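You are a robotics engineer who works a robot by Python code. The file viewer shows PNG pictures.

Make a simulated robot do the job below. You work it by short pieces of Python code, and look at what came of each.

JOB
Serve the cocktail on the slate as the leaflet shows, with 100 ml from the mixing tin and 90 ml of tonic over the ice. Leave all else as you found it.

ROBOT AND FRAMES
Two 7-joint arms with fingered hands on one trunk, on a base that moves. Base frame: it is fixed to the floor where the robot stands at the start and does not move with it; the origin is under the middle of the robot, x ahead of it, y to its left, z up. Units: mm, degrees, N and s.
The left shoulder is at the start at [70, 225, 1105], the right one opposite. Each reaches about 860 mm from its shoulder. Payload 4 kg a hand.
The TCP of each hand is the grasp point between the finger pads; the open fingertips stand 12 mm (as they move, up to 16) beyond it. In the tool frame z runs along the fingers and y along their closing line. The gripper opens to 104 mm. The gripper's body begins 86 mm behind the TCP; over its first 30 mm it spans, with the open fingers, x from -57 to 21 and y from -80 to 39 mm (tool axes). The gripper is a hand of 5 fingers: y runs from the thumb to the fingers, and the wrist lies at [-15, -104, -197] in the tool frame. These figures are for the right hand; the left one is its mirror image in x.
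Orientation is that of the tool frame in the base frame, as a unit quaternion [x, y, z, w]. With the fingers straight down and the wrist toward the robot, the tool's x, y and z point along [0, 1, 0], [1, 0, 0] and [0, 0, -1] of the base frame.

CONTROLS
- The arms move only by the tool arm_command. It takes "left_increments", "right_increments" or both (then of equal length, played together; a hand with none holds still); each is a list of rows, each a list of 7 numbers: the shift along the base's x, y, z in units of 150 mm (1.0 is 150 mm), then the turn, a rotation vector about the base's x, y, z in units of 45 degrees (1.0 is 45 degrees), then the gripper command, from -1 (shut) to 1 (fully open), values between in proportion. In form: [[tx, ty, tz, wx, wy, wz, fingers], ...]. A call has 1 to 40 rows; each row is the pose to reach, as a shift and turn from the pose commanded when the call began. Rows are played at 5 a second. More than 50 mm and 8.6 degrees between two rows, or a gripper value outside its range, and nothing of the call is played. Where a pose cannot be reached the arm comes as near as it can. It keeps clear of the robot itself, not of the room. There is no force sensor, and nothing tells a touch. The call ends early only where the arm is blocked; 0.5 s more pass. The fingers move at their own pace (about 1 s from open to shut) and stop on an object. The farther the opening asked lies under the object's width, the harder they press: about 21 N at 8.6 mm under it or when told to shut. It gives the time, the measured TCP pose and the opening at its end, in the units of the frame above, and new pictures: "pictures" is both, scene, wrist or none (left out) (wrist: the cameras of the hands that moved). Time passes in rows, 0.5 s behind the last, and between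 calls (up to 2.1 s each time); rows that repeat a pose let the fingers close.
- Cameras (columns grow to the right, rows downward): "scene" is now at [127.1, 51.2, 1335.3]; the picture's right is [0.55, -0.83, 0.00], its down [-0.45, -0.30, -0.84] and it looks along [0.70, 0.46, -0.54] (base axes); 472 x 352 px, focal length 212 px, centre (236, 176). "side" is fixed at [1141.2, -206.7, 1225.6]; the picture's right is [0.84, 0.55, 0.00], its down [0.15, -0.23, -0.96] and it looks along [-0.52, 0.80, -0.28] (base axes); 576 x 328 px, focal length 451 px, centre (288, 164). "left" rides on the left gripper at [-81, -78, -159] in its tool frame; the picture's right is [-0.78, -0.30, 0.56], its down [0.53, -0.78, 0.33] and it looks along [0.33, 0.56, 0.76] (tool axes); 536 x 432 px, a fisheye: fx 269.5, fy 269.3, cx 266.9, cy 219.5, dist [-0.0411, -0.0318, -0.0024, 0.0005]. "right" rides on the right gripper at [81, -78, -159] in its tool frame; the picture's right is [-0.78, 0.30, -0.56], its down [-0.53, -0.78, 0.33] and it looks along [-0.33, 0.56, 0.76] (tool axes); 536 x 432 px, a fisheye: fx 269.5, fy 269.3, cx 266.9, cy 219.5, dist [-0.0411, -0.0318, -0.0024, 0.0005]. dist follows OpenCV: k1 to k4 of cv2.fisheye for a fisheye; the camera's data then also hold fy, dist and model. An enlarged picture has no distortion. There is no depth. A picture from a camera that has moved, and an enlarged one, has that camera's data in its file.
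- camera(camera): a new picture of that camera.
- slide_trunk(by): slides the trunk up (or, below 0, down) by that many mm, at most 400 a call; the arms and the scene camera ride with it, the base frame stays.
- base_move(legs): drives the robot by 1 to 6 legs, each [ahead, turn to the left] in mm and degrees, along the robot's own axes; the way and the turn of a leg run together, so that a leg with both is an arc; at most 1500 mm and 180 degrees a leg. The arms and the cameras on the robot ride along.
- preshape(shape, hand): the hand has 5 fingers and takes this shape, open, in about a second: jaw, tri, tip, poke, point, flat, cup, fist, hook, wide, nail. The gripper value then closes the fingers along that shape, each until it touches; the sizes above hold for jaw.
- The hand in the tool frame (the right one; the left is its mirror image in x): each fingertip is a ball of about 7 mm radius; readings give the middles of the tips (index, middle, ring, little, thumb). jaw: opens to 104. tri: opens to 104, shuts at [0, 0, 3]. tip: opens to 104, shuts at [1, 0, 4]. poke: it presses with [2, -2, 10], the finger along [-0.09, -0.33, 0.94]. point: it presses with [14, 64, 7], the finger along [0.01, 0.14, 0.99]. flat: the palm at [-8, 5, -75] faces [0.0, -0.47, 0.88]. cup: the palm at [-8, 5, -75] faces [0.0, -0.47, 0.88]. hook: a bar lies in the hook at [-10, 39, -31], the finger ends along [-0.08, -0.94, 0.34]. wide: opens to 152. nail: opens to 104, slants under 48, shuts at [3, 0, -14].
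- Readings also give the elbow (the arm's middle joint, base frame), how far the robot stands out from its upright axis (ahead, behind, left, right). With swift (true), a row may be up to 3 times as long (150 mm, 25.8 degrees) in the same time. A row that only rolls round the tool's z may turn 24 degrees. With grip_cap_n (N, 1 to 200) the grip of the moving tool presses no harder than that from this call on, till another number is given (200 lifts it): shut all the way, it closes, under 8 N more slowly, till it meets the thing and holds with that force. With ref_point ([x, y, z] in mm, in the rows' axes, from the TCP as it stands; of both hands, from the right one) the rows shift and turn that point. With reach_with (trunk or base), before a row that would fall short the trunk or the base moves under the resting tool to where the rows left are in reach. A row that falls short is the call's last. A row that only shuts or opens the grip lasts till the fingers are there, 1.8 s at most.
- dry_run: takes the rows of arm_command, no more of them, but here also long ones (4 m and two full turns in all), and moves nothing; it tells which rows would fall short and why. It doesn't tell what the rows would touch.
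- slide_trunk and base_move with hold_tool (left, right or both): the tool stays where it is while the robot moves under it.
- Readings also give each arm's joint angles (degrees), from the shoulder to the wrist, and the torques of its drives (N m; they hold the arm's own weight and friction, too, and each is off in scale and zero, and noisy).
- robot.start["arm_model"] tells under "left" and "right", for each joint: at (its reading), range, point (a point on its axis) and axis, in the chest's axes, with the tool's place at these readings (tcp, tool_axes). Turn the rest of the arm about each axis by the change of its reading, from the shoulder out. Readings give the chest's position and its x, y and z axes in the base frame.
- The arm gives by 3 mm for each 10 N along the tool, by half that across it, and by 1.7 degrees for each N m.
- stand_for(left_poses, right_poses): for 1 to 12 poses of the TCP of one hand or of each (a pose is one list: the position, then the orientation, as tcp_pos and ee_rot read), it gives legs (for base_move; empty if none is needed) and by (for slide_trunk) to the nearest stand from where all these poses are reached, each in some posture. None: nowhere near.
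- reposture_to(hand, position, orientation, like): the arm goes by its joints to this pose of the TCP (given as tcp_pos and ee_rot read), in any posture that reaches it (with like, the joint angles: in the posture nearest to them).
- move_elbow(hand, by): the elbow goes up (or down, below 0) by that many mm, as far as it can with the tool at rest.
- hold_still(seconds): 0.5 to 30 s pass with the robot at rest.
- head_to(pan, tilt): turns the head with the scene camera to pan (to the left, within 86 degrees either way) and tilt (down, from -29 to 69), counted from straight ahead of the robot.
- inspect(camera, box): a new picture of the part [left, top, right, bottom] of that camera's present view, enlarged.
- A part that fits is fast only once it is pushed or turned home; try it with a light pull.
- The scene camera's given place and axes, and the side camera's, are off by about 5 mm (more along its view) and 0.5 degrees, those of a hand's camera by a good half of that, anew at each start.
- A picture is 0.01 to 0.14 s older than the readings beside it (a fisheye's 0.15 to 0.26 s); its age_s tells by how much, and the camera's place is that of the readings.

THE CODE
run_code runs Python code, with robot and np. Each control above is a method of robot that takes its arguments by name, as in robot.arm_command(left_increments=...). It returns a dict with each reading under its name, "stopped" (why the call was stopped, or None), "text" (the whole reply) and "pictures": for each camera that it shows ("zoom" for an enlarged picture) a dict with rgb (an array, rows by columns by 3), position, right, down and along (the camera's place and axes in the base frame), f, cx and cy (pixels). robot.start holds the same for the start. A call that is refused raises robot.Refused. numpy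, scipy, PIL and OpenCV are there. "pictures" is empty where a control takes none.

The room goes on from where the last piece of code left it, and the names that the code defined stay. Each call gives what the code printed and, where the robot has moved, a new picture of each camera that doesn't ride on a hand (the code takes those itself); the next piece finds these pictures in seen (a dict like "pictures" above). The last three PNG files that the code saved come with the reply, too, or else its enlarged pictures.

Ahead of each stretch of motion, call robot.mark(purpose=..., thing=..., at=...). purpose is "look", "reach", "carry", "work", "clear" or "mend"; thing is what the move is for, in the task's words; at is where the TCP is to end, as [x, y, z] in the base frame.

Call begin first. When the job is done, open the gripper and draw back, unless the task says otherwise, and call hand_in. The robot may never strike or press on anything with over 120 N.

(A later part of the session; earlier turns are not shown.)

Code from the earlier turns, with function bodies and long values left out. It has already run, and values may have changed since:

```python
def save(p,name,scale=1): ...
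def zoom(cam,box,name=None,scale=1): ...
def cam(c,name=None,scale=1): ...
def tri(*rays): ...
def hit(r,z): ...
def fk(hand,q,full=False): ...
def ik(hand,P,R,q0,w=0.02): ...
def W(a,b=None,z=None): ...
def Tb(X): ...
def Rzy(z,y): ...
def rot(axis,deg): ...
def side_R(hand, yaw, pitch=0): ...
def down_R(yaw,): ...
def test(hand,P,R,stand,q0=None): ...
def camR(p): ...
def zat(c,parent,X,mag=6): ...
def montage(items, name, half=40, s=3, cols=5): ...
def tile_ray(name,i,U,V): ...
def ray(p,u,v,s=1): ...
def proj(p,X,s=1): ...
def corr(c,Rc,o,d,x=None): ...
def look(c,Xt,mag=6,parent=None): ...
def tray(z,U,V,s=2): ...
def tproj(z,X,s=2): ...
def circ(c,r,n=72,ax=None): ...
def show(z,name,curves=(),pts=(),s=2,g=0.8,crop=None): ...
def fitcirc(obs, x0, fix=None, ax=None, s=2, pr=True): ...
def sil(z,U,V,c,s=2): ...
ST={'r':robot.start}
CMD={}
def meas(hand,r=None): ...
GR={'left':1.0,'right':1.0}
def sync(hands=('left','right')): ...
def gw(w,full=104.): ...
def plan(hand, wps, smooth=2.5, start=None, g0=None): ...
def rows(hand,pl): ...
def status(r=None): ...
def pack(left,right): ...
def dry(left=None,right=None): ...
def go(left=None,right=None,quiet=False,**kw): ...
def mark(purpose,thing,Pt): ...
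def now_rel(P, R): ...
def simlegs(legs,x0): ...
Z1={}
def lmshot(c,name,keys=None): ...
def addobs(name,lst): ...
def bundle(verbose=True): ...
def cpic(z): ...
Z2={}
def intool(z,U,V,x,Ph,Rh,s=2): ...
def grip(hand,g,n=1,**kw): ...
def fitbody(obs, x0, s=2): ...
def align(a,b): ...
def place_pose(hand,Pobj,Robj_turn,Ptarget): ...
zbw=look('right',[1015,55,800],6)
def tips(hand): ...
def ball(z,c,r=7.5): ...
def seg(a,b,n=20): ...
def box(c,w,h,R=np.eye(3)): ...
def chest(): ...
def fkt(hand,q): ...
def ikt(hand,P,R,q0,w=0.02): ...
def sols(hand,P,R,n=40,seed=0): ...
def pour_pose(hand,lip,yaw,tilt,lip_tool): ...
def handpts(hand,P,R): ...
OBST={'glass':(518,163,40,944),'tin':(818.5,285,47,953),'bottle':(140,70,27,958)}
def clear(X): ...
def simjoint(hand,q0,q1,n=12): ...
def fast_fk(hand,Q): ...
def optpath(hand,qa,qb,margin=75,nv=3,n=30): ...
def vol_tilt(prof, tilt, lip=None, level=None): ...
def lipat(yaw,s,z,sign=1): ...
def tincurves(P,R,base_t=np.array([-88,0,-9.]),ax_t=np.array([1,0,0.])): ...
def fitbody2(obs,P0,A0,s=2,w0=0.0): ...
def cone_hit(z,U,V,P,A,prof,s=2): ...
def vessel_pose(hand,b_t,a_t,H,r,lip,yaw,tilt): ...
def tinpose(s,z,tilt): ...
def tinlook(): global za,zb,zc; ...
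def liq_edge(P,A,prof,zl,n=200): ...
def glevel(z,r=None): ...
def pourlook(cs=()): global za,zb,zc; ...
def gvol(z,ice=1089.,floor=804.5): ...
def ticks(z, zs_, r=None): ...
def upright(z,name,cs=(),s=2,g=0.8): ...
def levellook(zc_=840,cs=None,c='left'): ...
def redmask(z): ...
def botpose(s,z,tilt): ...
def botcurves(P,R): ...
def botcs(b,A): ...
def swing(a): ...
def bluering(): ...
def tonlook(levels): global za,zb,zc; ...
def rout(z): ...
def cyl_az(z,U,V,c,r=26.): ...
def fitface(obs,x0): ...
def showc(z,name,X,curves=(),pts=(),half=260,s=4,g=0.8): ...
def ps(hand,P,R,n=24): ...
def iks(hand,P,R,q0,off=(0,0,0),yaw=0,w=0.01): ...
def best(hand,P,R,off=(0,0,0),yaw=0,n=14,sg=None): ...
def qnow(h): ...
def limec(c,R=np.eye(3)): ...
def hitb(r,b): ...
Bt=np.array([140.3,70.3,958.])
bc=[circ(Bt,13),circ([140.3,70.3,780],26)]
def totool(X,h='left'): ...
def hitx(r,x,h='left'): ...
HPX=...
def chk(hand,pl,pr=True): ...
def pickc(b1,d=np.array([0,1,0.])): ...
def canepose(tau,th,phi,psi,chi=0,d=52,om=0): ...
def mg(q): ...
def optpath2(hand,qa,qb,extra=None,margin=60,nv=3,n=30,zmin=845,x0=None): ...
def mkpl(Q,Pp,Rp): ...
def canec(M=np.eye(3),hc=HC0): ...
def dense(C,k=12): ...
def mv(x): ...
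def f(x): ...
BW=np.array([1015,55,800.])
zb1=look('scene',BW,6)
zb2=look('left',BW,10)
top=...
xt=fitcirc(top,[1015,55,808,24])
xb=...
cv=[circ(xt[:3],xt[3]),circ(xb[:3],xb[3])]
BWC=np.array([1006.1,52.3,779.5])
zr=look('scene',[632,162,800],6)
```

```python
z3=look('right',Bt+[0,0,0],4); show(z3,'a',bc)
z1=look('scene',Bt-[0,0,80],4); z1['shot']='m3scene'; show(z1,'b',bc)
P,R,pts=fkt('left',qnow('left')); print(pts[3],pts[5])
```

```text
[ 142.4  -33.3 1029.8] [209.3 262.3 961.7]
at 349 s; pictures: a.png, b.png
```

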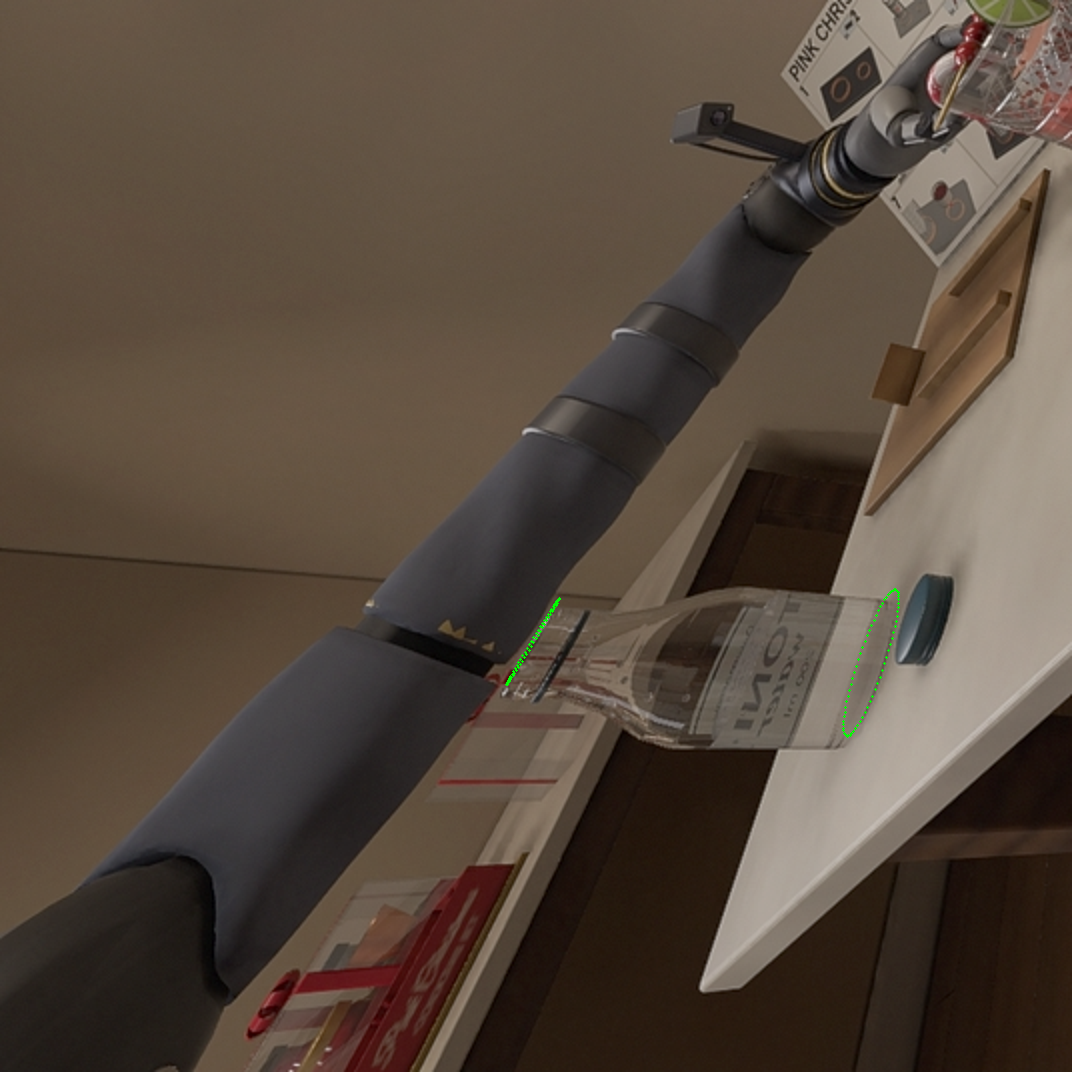

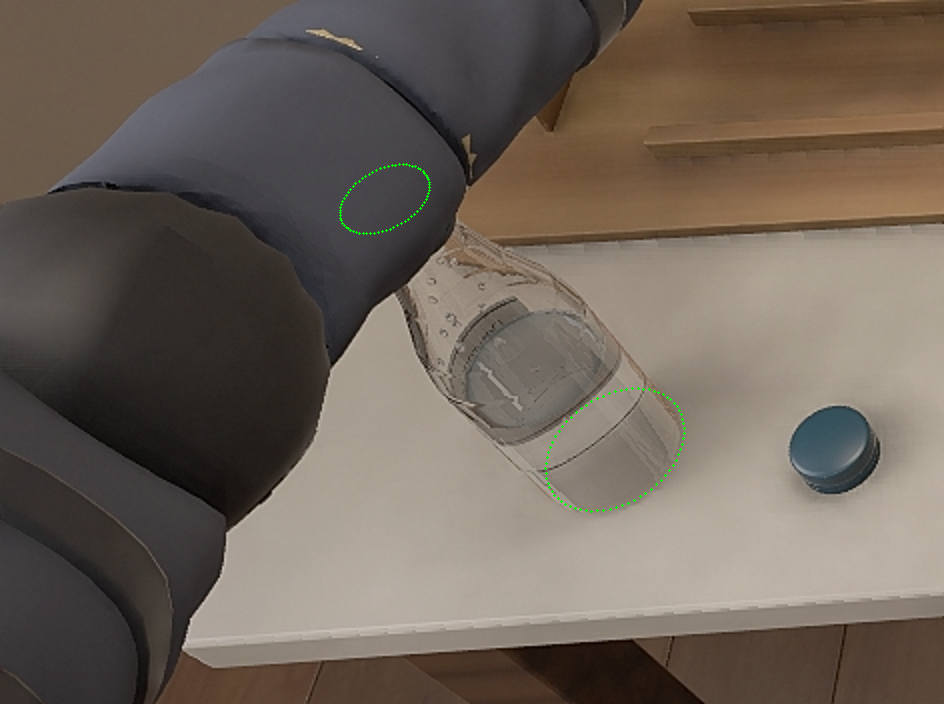

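```python
P0,R0=CMD['left']
Ra=rot([0,1,0],12)@R0; Rb=rot([0,0,1],10)@rot([0,1,0],20)@R0; Rc_=rot([0,0,1],32)@rot([0,1,0],20)@R0
plL=plan('left',[(P0+[0,6,45],Ra,gw(30),14,4),(P0+[-12,-5,110],Rb,gw(60),26,6),([385,95,1005],Rc_,1.0,28,6)],smooth=2.0)
def segd(p,a,b):
    t=np.clip((p-a)@(b-a)/((b-a)@(b-a)),0,1); return np.linalg.norm(p-a-t*(b-a))
q=qnow('left'); lip=circ(Bt,13.5,24)
for P,R,g in plL:
    q,e=ikt('left',P,R,q); pts=fkt('left',q)[2]
    print(P,'wrist',pts[5],'elbow',pts[3],'gap',round(min(segd(p,pts[3],pts[5]) for p in lip)-45),round(e,1))
chk('left',plL)
RB=down_R(5); PB=BWC+[0,0,21.5+3.2]
qa=qnow('right'); qb,e=ikt('right',PB+[0,0,60],RB,[15,80,-50,100,80,-25,10]); print(qb,e)
Q,(Pp,Rp,pts)=optpath2('right',qa,qb,margin=60,zmin=840)
for i in list(range(0,30,4))+[29]: print('  ',np.round(Q[i]),Pp[i],pts[i,5],pts[i,3])
```

```text
[422.7 222.7 916.5] wrist [209.2 264.8 968. ] elbow [ 142.   -31.4 1033.3] gap 8 0.0
[422.7 223.9 925.6] wrist [211.6 266.1 986.2] elbow [ 134.9  -30.1 1040.3] gap 18 0.0
[422.7 225.7 938.7] wrist [ 215.6  267.8 1011.9] elbow [ 126.9  -27.3 1051.7] gap 34 0.0
[422.3 226.8 952.9] wrist [ 219.7  267.7 1038.4] elbow [ 118.6  -24.9 1063.9] gap 52 0.0
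[420.  225.6 971.6] wrist [ 221.3  260.2 1068.3] elbow [ 103.   -27.  1076.5] gap 70 0.0
[416.  222.1 994.6] wrist [ 220.9  245.5 1101.4] elbow [  82.8  -32.6 1091.2] gap 92 0.0
[ 411.4  213.7 1012.9] wrist [ 219.6  224.5 1127.6] elbow [  61.7  -41.9 1103.9] gap 110 0.0
[ 406.3  195.9 1019.3] wrist [ 216.5  192.8 1137.5] elbow [  37.1  -59.4 1110. ] gap 120 0.0
[ 400.9  170.7 1016.2] wrist [ 212.1  152.4 1134.7] elbow [  11.4  -83.6 1113. ] gap 123 0.0
[ 395.5  145.  1012.4] wrist [ 208.8  111.5 1130.9] elbow [ -10.5 -108.2 1118.1] gap 124 0.0
[ 390.2  119.6 1008.6] wrist [ 206.7   71.2 1127.1] elbow [ -28.1 -132.1 1123.8] gap 126 0.0
[ 386.4  101.8 1006. ] wrist [ 206.    43.3 1124.5] elbow [ -38.3 -148.6 1127.4] gap 129 0.0
[ 385.   95. 1005.] wrist [ 205.8   32.7 1123.5] elbow [ -41.8 -154.8 1128.8] gap 130 0.0
{'glass': 72, 'tin': 304, 'bottle': 127, 'bbody': 148, 'lime': 106, 'zmin': 868, 'leaf': 89}
[ 19.6  97.8 -51.4 100.2  94.4 -20.7  -3.1] 0.015880333112498604
cost 5.2
   [  5.  71. -66. 123. 100.  57.  38.] [706.5  46.9 913.3] [ 783.  -162.7  896.7] [1003.8 -295.8 1070. ]
   [  6.  79. -64. 122. 102.  48.  34.] [739.2  52.6 902.7] [ 830.8 -150.8  919.5] [1019.3 -297.8 1117.9]
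   [  8.  87. -62. 121. 104.  38.  30.] [774.7  55.9 893.4] [ 873.6 -137.9  945.6] [1026.8 -301.2 1160.9]
   [ 10.  92. -61. 119. 104.  28.  26.] [813.   58.1 883.6] [ 911.5 -122.6  971.2] [1028.6 -305.3 1193.5]
   [ 13.  96. -59. 115. 103.  16.  21.] [854.6  58.7 875.2] [ 945.1 -106.1  996.4] [1028.  -309.6 1216. ]
   [ 15.  98. -57. 111. 102.   5.  14.] [898.9  57.6 869.2] [ 974.5  -89.2 1020.2] [1026.9 -313.2 1228.9]
   [ 17.  99. -55. 107.  99.  -7.   7.] [945.1  56.  865.1] [1000.5  -71.6 1040.3] [1026.5 -314.7 1231.9]
   [ 19.  98. -52. 102.  95. -18.  -1.] [993.6  53.5 863.7] [1024.3  -54.4 1057.2] [1027.  -313.9 1228. ]
   [ 20.  98. -51. 100.  94. -21.  -3.] [1006.1   52.3  864.1] [1030.2  -50.4 1061.4] [1027.1 -313.5 1226.6]
at 349 s; pictures: none, as the robot has not moved
```

```python
mark('reach','seed bowl',PB)
r=robot.preshape(shape='tri',hand='right'); ST['r']=r; GR['right']=1.0
print(np.array(r['right_fingertips']))
PBc=PB+[0,-0.5,-0.3]
wps=[(Pp[i],Rp[i],1+(gw(72)-1)*min(1,i/20),42,7.6) for i in range(1,29)]+[(PBc+[0,0,45],RB,None,30),(PBc+[0,0,18],RB,None,22),(PBc,RB,None,12)]
plR=plan('right',wps,smooth=2.0); plR=[(CMD['right'][0],CMD['right'][1],1.0)]*3+plR
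print(len(plR),len(plL)); m=chk('right',plR)
d=dry(left=plL,right=plR)
if 'short' not in d['text']:
    r=go(left=plL,right=plR)
    T=tips('right'); print(T[[0,1,4]])
    z1=look('scene',BWC+[0,0,20],6); z1['shot']='m3scene'; z2=look('right',BWC+[0,0,20],3.5); z3=look('left',BWC+[0,0,20],12)
    for z,n in((z1,'a'),(z2,'b'),(z3,'c')):
        if z: show(z,n,cv+[ball(z,t,7) for t in T[[0,1,4]]])
```

```text
[[  7.9  57.5   3.1]
 [ -8.7  58.8   3.5]
 [-25.   -7.  -52.5]
 [-37.4  -9.  -55. ]
 [ -0.1 -59.9   1.2]]
22 13
{'glass': 169, 'tin': 121, 'bottle': 504, 'bbody': 494, 'lime': 161, 'zmin': 794, 'leaf': 999}
every row is in reach
left fingertips at the last pose, as now bent (base frame): [[867.0, 481.0, 1005.0], [856.0, 479.0, 990.0], [794.0, 478.0, 1015.0], [782.0, 478.0, 1010.0], [849.0, 444.0, 1011.0]]
right fingertips at the last pose, as now bent (base frame): [[1443.0, 317.0, 802.0], [1460.0, 315.0, 801.0], [1464.0, 247.0, 859.0], [1474.0, 243.0, 864.0], [1429.0, 200.0, 803.0]]
t 355.3 stopped None
left [ 386.6   93.1 1006.6] err [ 1.6 -1.9  1.6] [ 0.2  0.  -0.2] w 98.2 q [64.6, 65.8, -75.3, 123.1, 80.6, -34.3, 83.1] elbow [ -42.3 -153.  1135.4]
right [1006.4   50.7  805. ] err [ 0.3 -1.1  1.1] [-0.1  0.1  0.1] w 70.8 q [-45.4, 108.0, -9.5, 93.9, 54.9, 3.9, 47.8] elbow [1014.6 -232.8 1253.3]
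[[ 994.    92.3  800.7]
 [1011.7   94.7  801.2]
 [1010.5    7.3  801.8]]
at 356 s; pictures: scene, side, a.png, b.png, c.png
```

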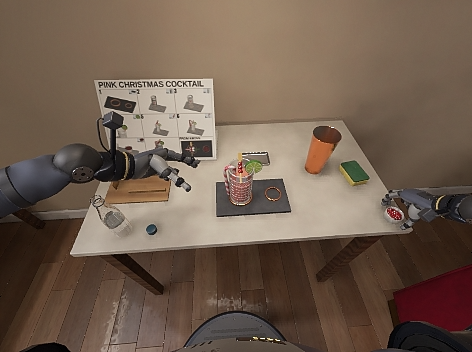

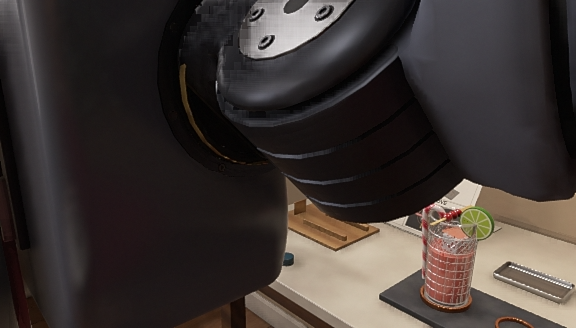

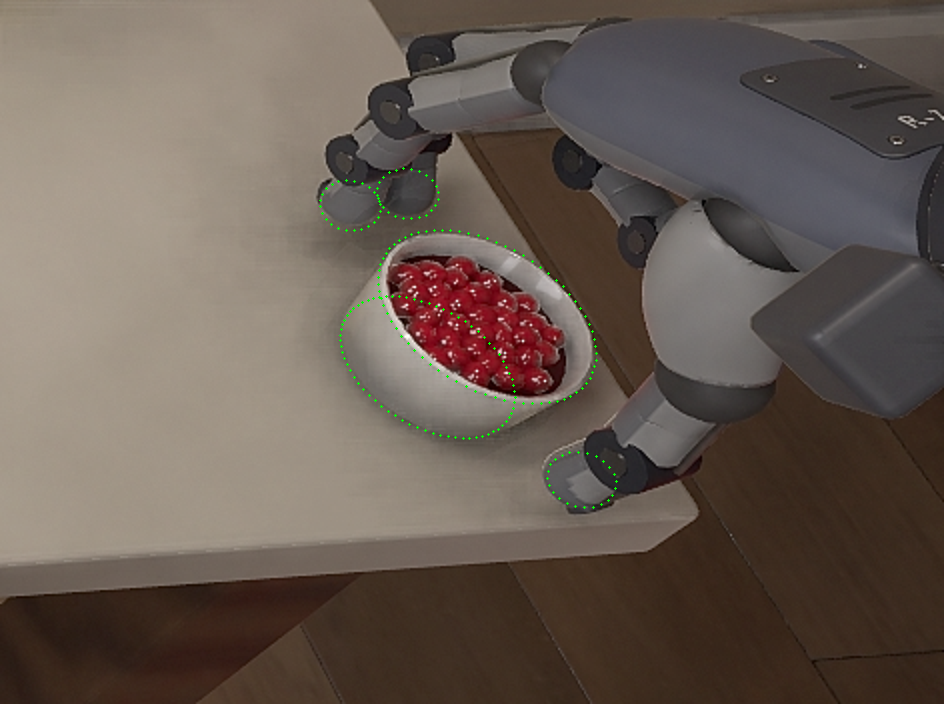

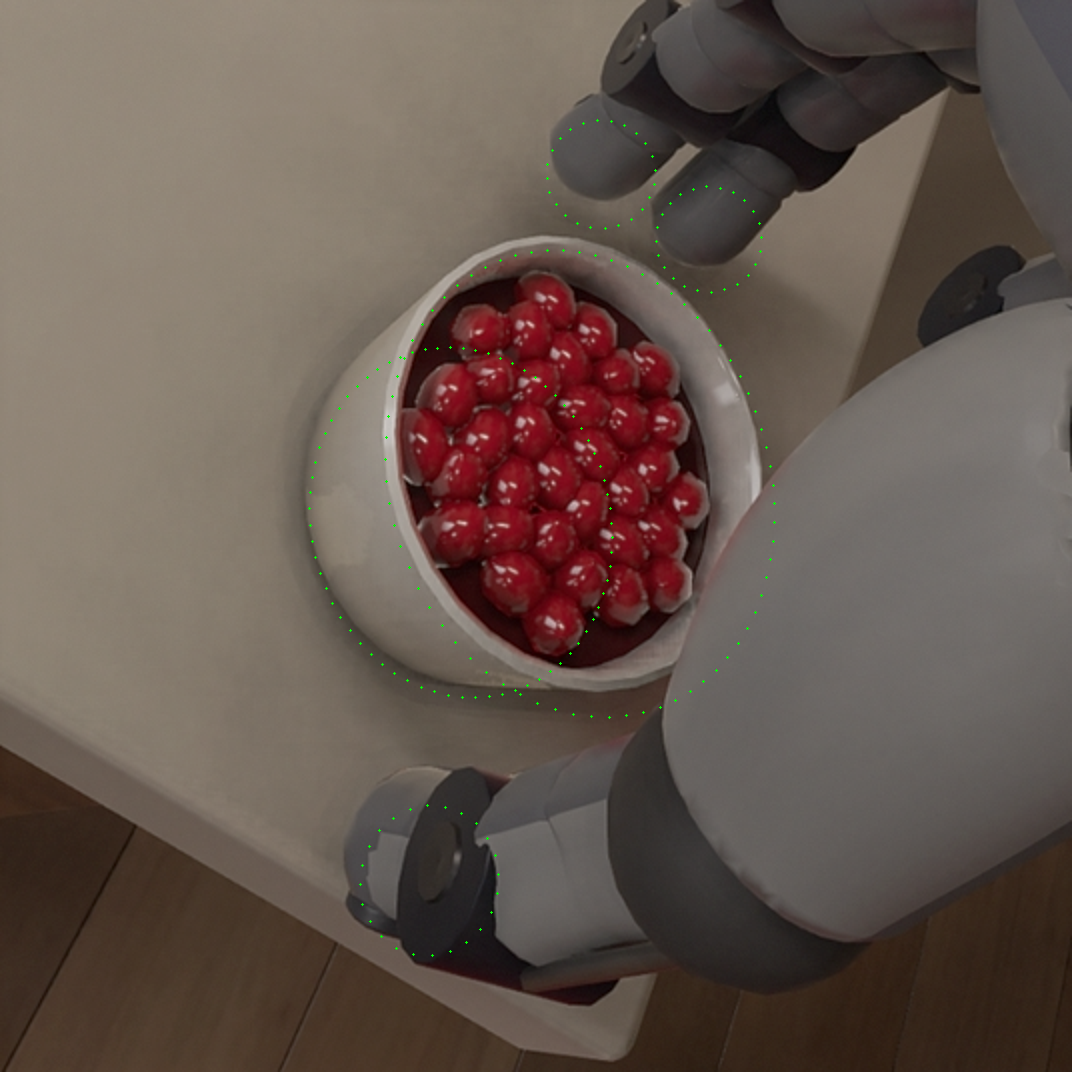

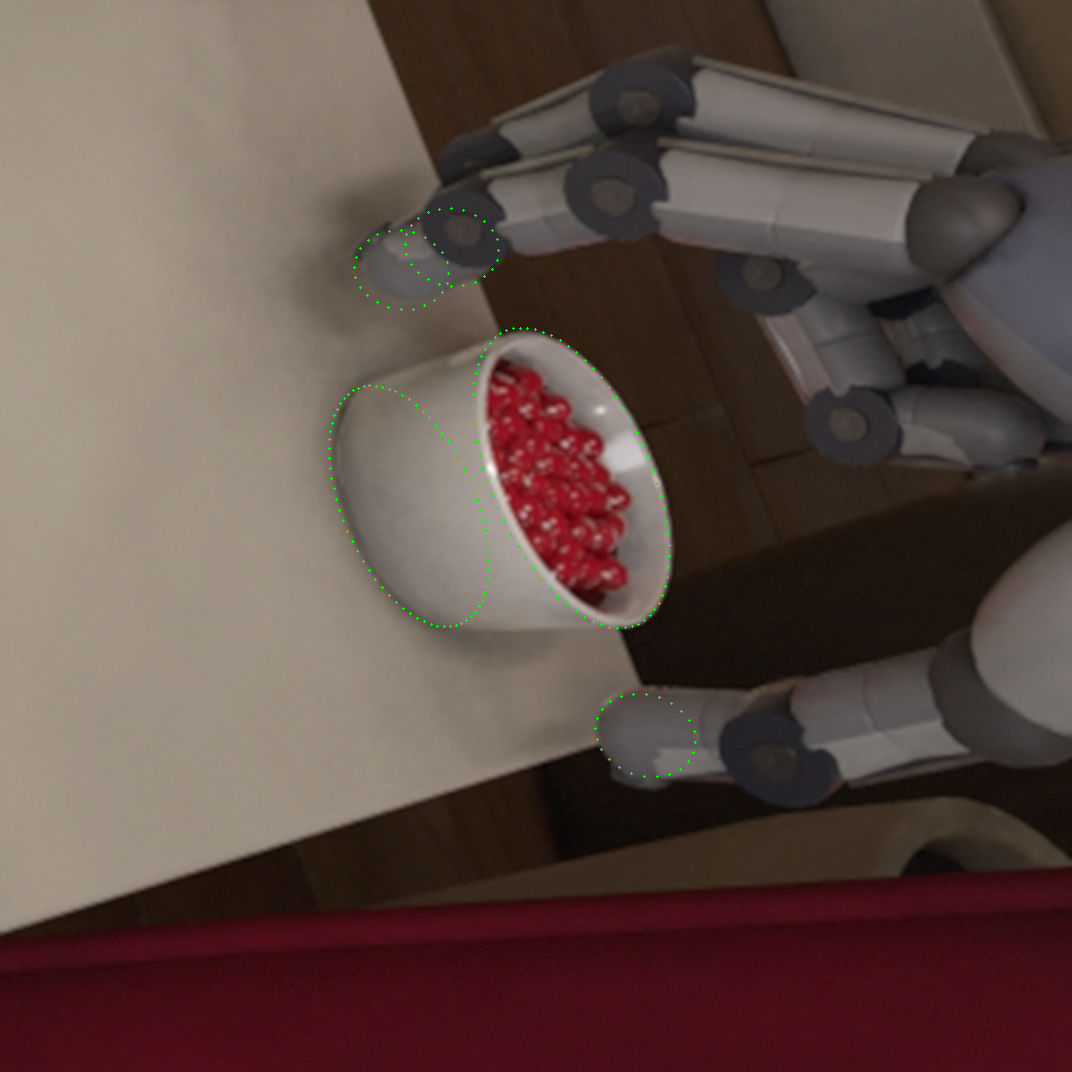

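```python
r=grip('right',-1,grip_cap_n=10,quiet=True)
print(np.array(r['right_fingertips'])[[0,1,4]],r['right_gripper_width'])
P0,R0=CMD['right']
if 44<r['right_gripper_width']<54:
    mark('carry','seed bowl',[632.5,161.7,816.5])
    r=go(right=plan('right',[(P0+[0,0,8],None,None,6),(P0+[-3,2,30],None,None,15)],smooth=1.2))
dd=CMD['right'][0]-P0
cv2_=[circ([1006.1,52.5,808.8]+dd,26),circ([1006.1,52.5,780.5]+dd,21.5)]
X=BWC+[0,0,15]+dd
z1=look('scene',X,6); z1['shot']='m3scene'; z2=look('right',X,3.5); z3=look('left',X,12)
for z,n in((z1,'a'),(z2,'b'),(z3,'c')):
    if z: show(z,n,cv2_)
```

```text
[[  9.4  27.7   3.4]
 [ -9.4  27.5   4. ]
 [ -0.5 -33.5   3.1]] 44.9
t 360.9 stopped None
left [ 386.8   93.1 1006.6] err [ 1.8 -1.9  1.6] [ 0.2  0.  -0.2] w 98.2 q [64.6, 65.8, -75.3, 123.1, 80.7, -34.3, 83.0] elbow [ -42.3 -153.  1135.4]
right [1004.    53.4  833.9] err [ 0.9 -0.4  0. ] [-0.   0.1  0.1] w 42.1 q [-36.5, 112.4, -18.0, 97.3, 56.4, 4.7, 49.8] elbow [1005.9 -229.2 1286.2]
at 361 s; pictures: scene, side, a.png, b.png, c.png
```

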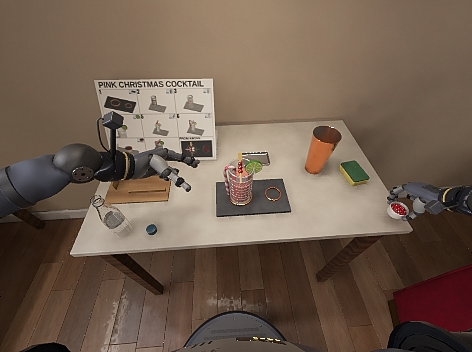

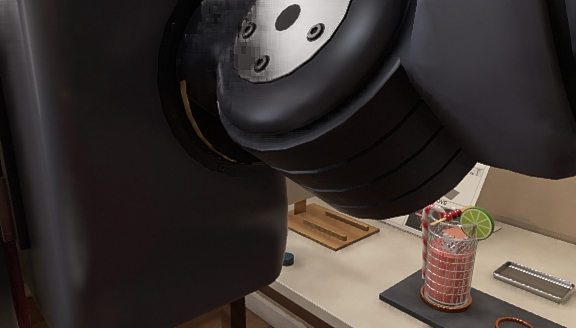

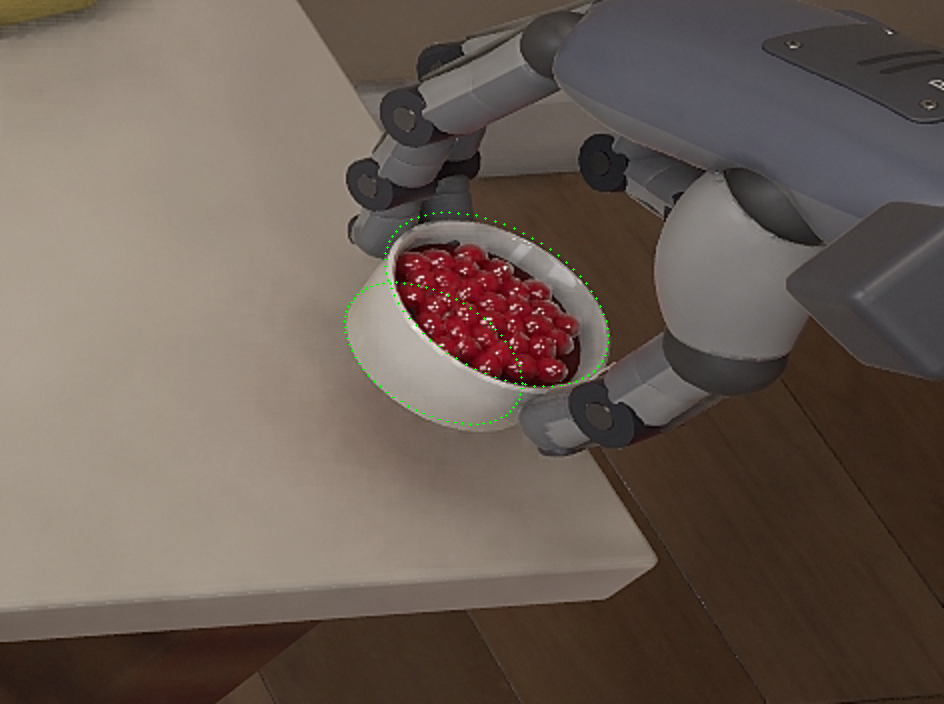

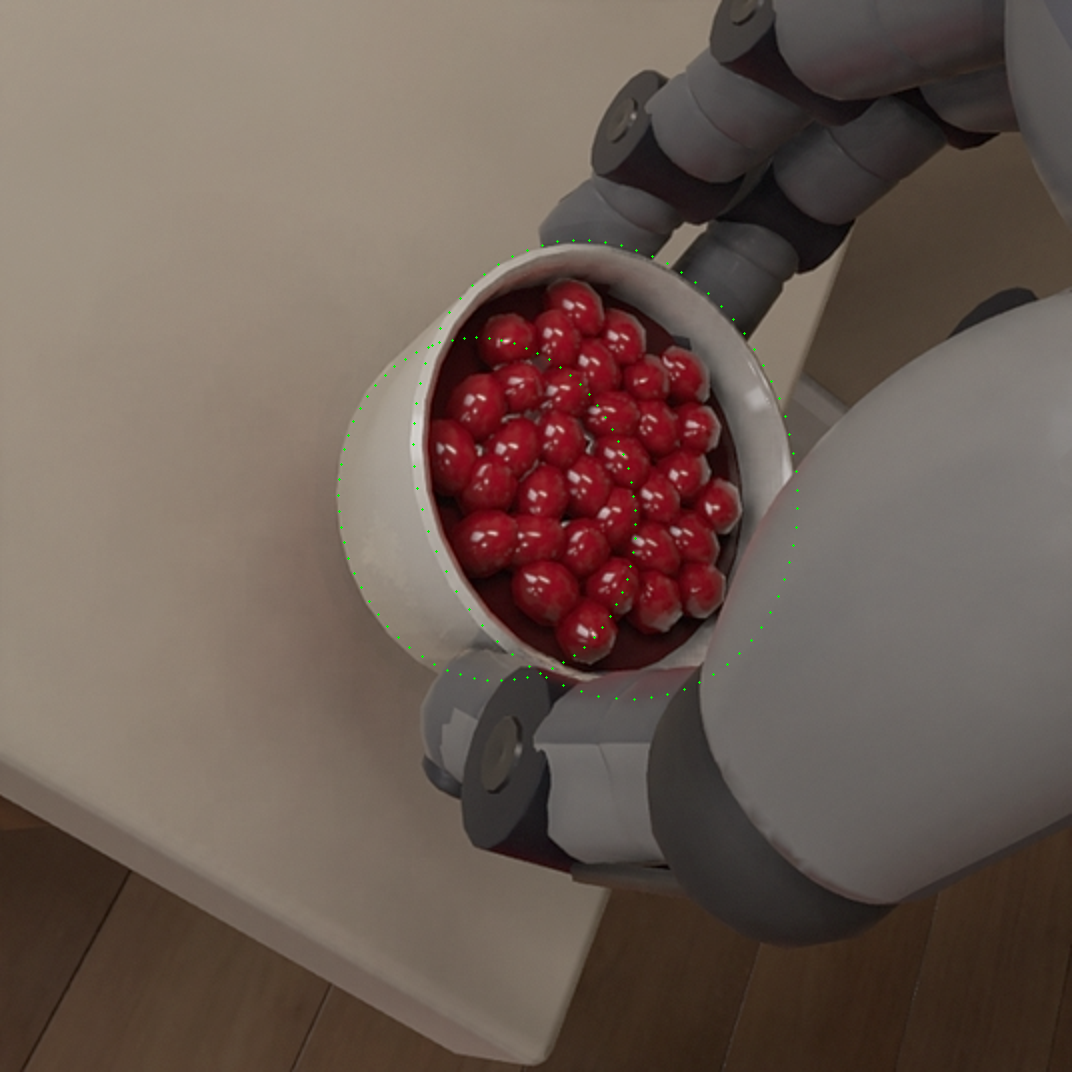

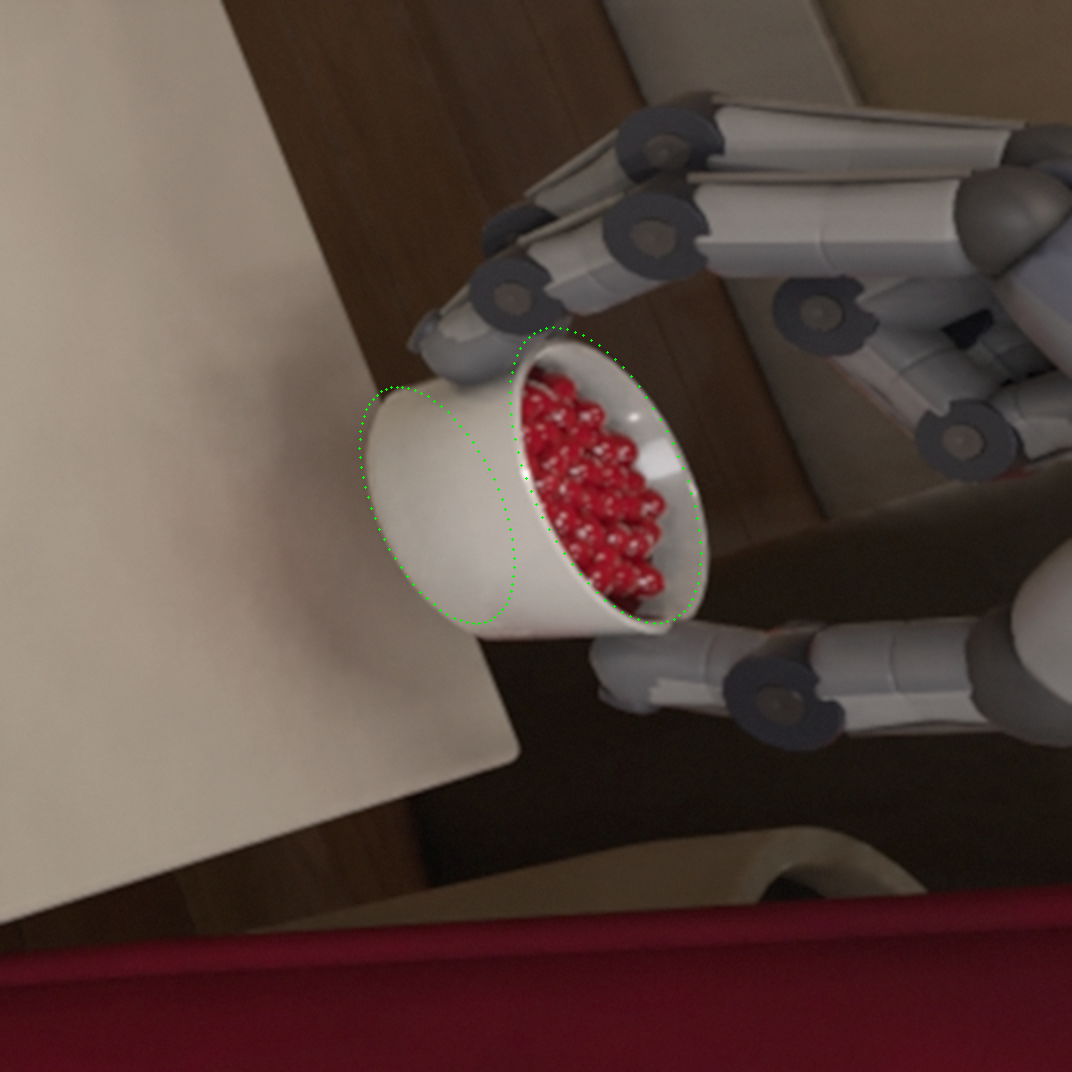

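```python
P0,R0=CMD['right']
bin_=R0.T@(np.array([1006.1,51.0,779.5])+dd-P0)
RB2=down_R(45)
RSC=np.array([632.5,161.7,791.5])
Pov=RSC+[0,0,17]-RB2@bin_; print(Pov,bin_)
pl=plan('right',[([965,65,858],down_R(9),None,28),([700,142,865],down_R(40),None,38),(Pov+[12,-4,16],RB2,None,24),(Pov,RB2,None,11)],smooth=2.5)
print(len(pl)); m=chk('right',pl)
d=dry(right=pl)
if 'short' not in d['text'] and m['glass']>20 and m['lime']>15 and m['tin']>30:
    mark('carry','seed bowl',Pov-[0,0,17])
    r=go(right=pl)
    X=RSC+[0,0,20]
    ringc=[circ(RSC+[0,0,7.3],23.6),circ(RSC+[0,0,7.3],27.8)]
    bw=[circ(RSC+[0,0,17+29.3],26),circ(RSC+[0,0,18],21.5)]
    z1=look('scene',X,6); z1['shot']='m3scene'; z2=look('right',X,3.5); z3=look('left',X,10)
    for z,n in((z1,'a'),(z2,'b'),(z3,'c')):
        if z: show(z,n,bw+ringc)
```

```text
[632.  162.3 832.9] [ 0.1 -0.8 24.4]
16
{'glass': 30, 'tin': 48, 'bottle': 442, 'bbody': 432, 'lime': 7, 'zmin': 823, 'leaf': 999}
right hand would fall short: row 13, 14, 15, 16 (row 13: joint 1, 2 at its end (1 is at the shoulder); short by 11.0 mm and 1.0 degrees; another posture of the arm reaches the last pose; with reach_with the robot looks for a place from which the rows are in reach)
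right fingertips at the last pose, as now bent (base frame): [[1088.0, 484.0, 830.0], [1103.0, 494.0, 830.0], [1133.0, 473.0, 899.0], [1144.0, 478.0, 904.0], [1124.0, 438.0, 831.0]]
at 364 s; pictures: scene, side
```

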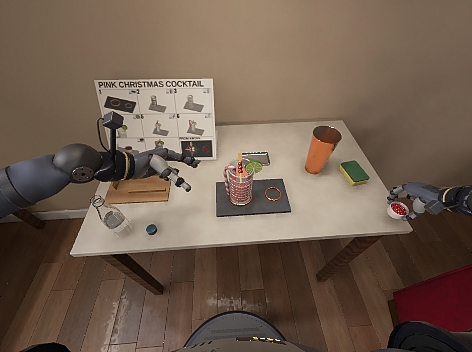

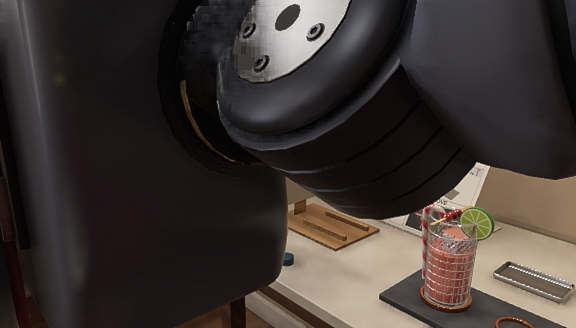

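```python
OBST.pop('lime')
LD=np.vstack(limec(np.array([555,162.5,943.5])))
def limed(pl):
    H=np.vstack([HPX,[[24,40,-75],[24,15,-100],[24,-10,-125],[20,-30,-140],[20,-60,-160]]])
    return round(min(np.linalg.norm((P+H@R.T)[:,None]-LD[None],axis=2).min() for P,R,g in pl))
V={}
V['a']=[([985,95,852],down_R(20),None,28),([880,140,858],down_R(45),None,36),([700,155,860],down_R(45),None,38),(Pov+[12,-2,16],RB2,None,24),(Pov,RB2,None,11)]
V['b']=[([965,65,850],down_R(0),None,28),([760,125,852],down_R(10),None,36),([680,150,855],down_R(35),None,30),(Pov+[12,-2,16],RB2,None,24),(Pov,RB2,None,11)]
for k,w in V.items():
    pl=plan('right',w,smooth=2.5); print(k,len(pl),limed(pl)); chk('right',pl); d=dry(right=pl)
```

```text
a 17 22
{'glass': 30, 'tin': 18, 'bottle': 442, 'bbody': 432, 'zmin': 823, 'leaf': 999}
every row is in reach
right fingertips at the last pose, as now bent (base frame): [[1088.0, 484.0, 830.0], [1103.0, 494.0, 830.0], [1133.0, 473.0, 899.0], [1144.0, 478.0, 904.0], [1124.0, 438.0, 831.0]]
b 17 22
{'glass': 30, 'tin': 49, 'bottle': 442, 'bbody': 432, 'zmin': 823, 'leaf': 999}
every row is in reach
right fingertips at the last pose, as now bent (base frame): [[1088.0, 484.0, 830.0], [1103.0, 494.0, 830.0], [1133.0, 473.0, 899.0], [1144.0, 478.0, 904.0], [1124.0, 438.0, 831.0]]
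at 366 s; pictures: scene, side
```

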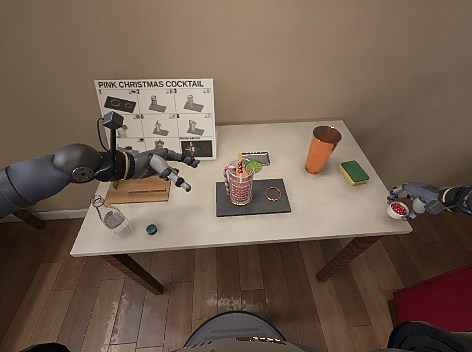

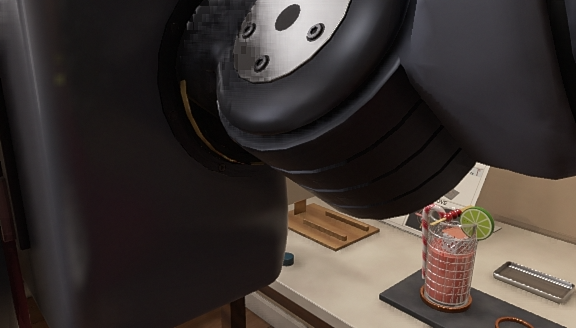

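```python
pl=plan('right',V['b'],smooth=2.5)
ext=[(Pov+[0,0,-9],RB2,-1),(Pov+[0,0,-19],RB2,-1),(Pov+[-5,5,-19],RB2,-1),(Pov+[10,-5,15],RB2,-1),(Pov+[40,-25,40],RB2,-1)]
d=dry(right=pl+ext)
if 'short' not in d['text']:
    mark('carry','seed bowl',Pov-[0,0,17])
    r=go(right=pl)
    X=RSC+[0,0,20]
    ringc=[circ(RSC+[0,0,7.3],23.6),circ(RSC+[0,0,7.3],27.8)]
    bw=[circ(RSC+[0,0,17+29.3],26),circ(RSC+[0,0,18],21.5)]
    z1=look('scene',X,6); z1['shot']='m3scene'; z2=look('right',X,3.5); z3=look('left',X,10)
    for z,n in((z1,'a'),(z2,'b'),(z3,'c')):
        if z: show(z,n,bw+ringc)
```

```text
every row is in reach
right fingertips at the last pose, as now bent (base frame): [[1120.0, 449.0, 870.0], [1135.0, 459.0, 870.0], [1165.0, 438.0, 939.0], [1176.0, 443.0, 944.0], [1156.0, 403.0, 871.0]]
t 372.2 stopped None
left [ 386.4   93.2 1006.6] err [ 1.4 -1.8  1.6] [ 0.2  0.  -0.2] w 98.2 q [64.8, 65.9, -75.5, 123.1, 80.7, -34.3, 83.1] elbow [ -42.3 -153.  1135.4]
right [631.5 162.3 833.3] err [-0.5  0.   0.4] [ 0.   0.2 -0.1] w 41.5 q [33.4, 38.0, -41.2, 100.3, 54.5, -64.1, -7.6] elbow [ 892.7 -152.8  982.9]
at 373 s; pictures: scene, side, a.png, b.png, c.png
```

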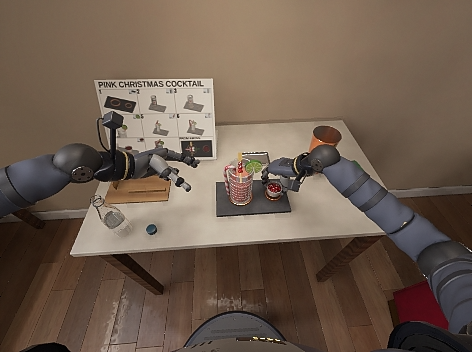

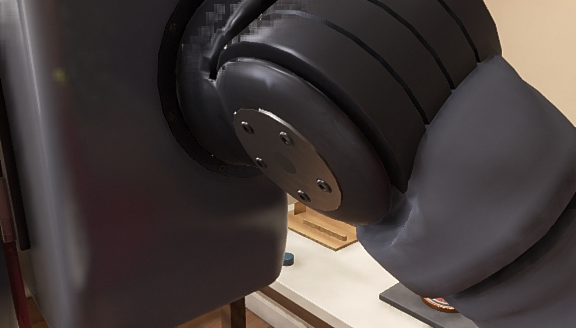

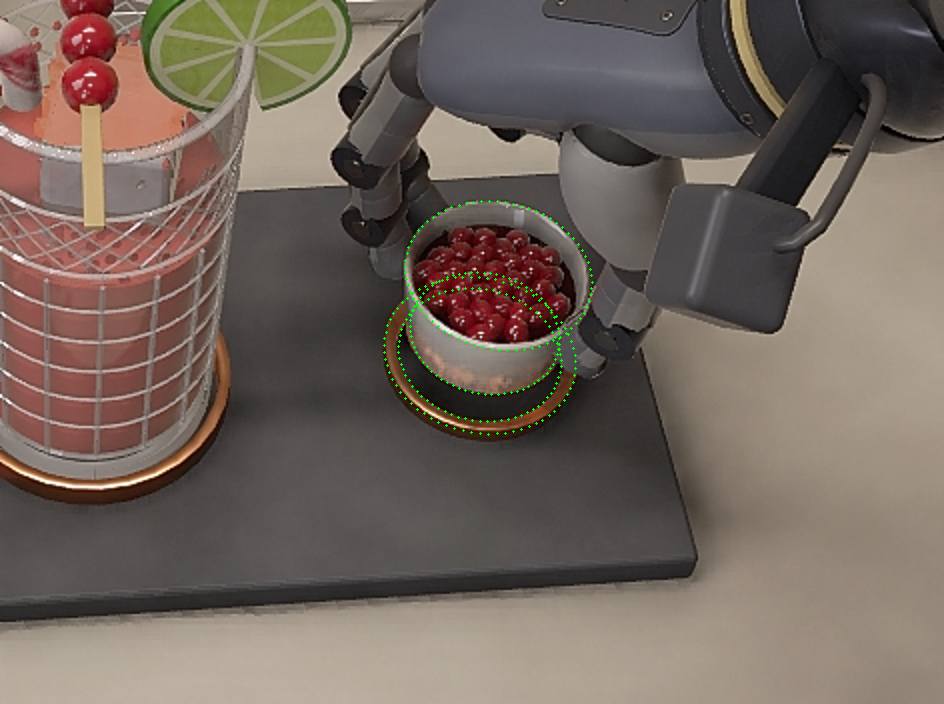

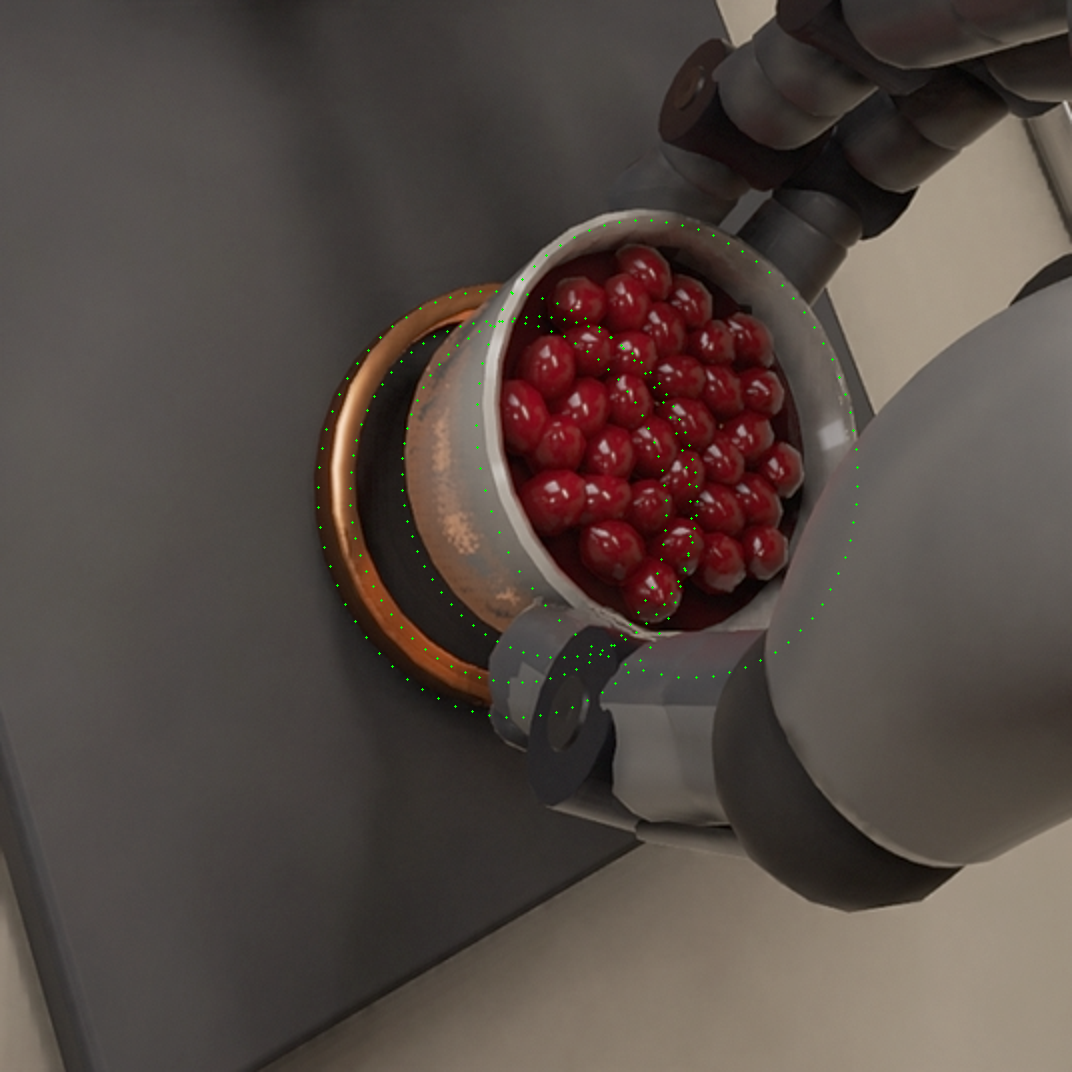

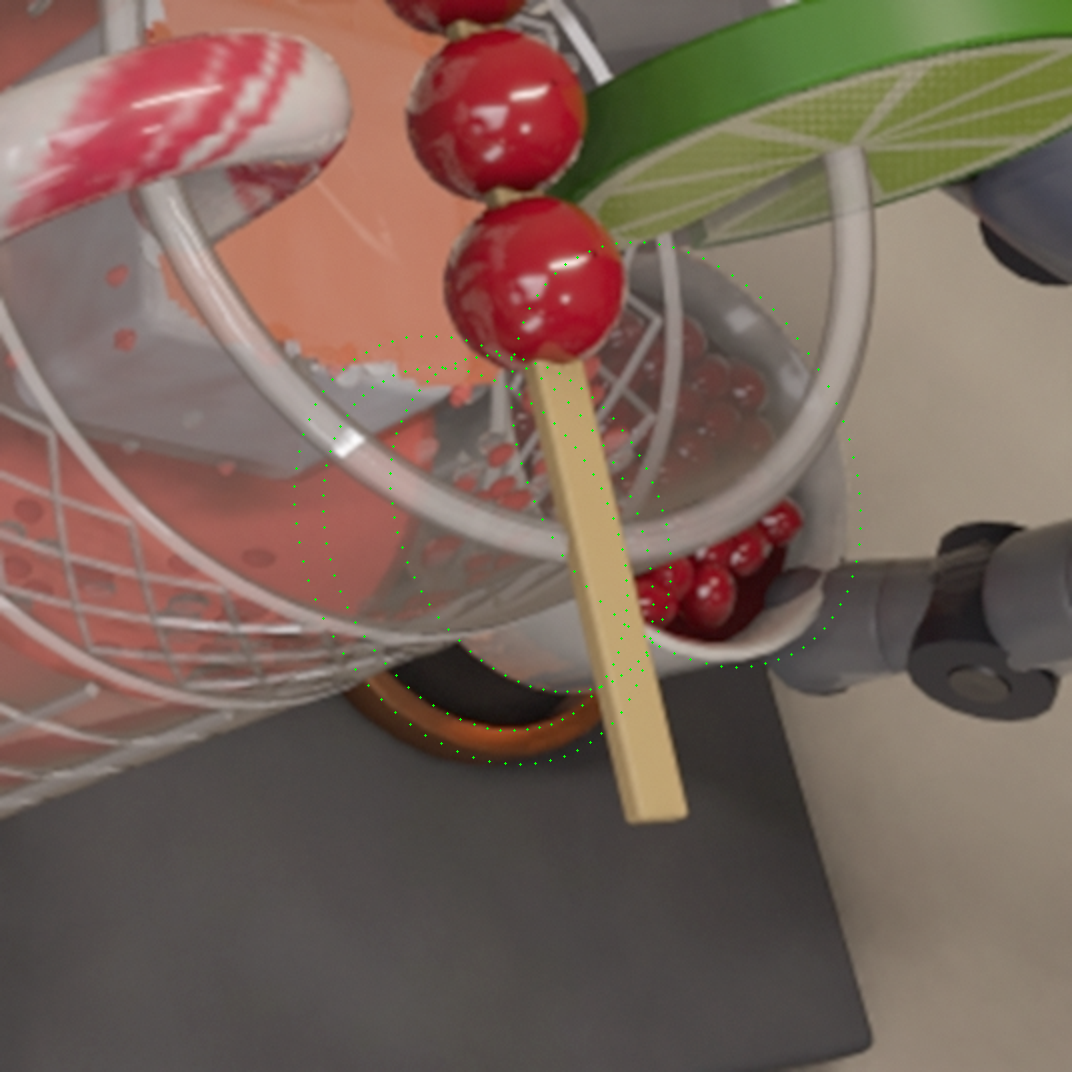

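```python
P0,R0=CMD['right']; Pe=P0+[0.5,-0.4,-17.3]
mark('carry','seed bowl',Pe)
r=go(right=plan('right',[(Pe+[0,0,9],None,None,5),(Pe,None,None,3.5)],smooth=1.0))
X=RSC+[0,0,12]
bw=[circ(RSC+[0,0,29.3],26),circ(RSC+[0,0,1],21.5)]
z1=look('scene',X,6); z1['shot']='m3scene'; z2=look('right',X,3.5); z3=look('left',X,10)
show(z1,'a',bw[:1]); show(z2,'b',bw[:1]); print(tips('right')[[0,1,4]])
```

```text
t 374.4 stopped None
left [ 386.4   93.  1006.7] err [ 1.4 -2.   1.7] [ 0.2  0.  -0.2] w 98.2 q [64.8, 65.9, -75.5, 123.1, 80.7, -34.3, 83.1] elbow [ -42.3 -153.  1135.4]
right [631.9 161.4 817.7] err [-0.6 -0.5  2.1] [ 0.1  0.1 -0.1] w 41.6 q [32.1, 37.7, -41.6, 98.8, 53.9, -62.0, -8.7] elbow [ 888.3 -158.8  978.9]
[[606.  173.4 812.6]
 [619.1 187.5 813.8]
 [653.9 139.5 814.2]]
at 375 s; pictures: scene, side, a.png, b.png
```

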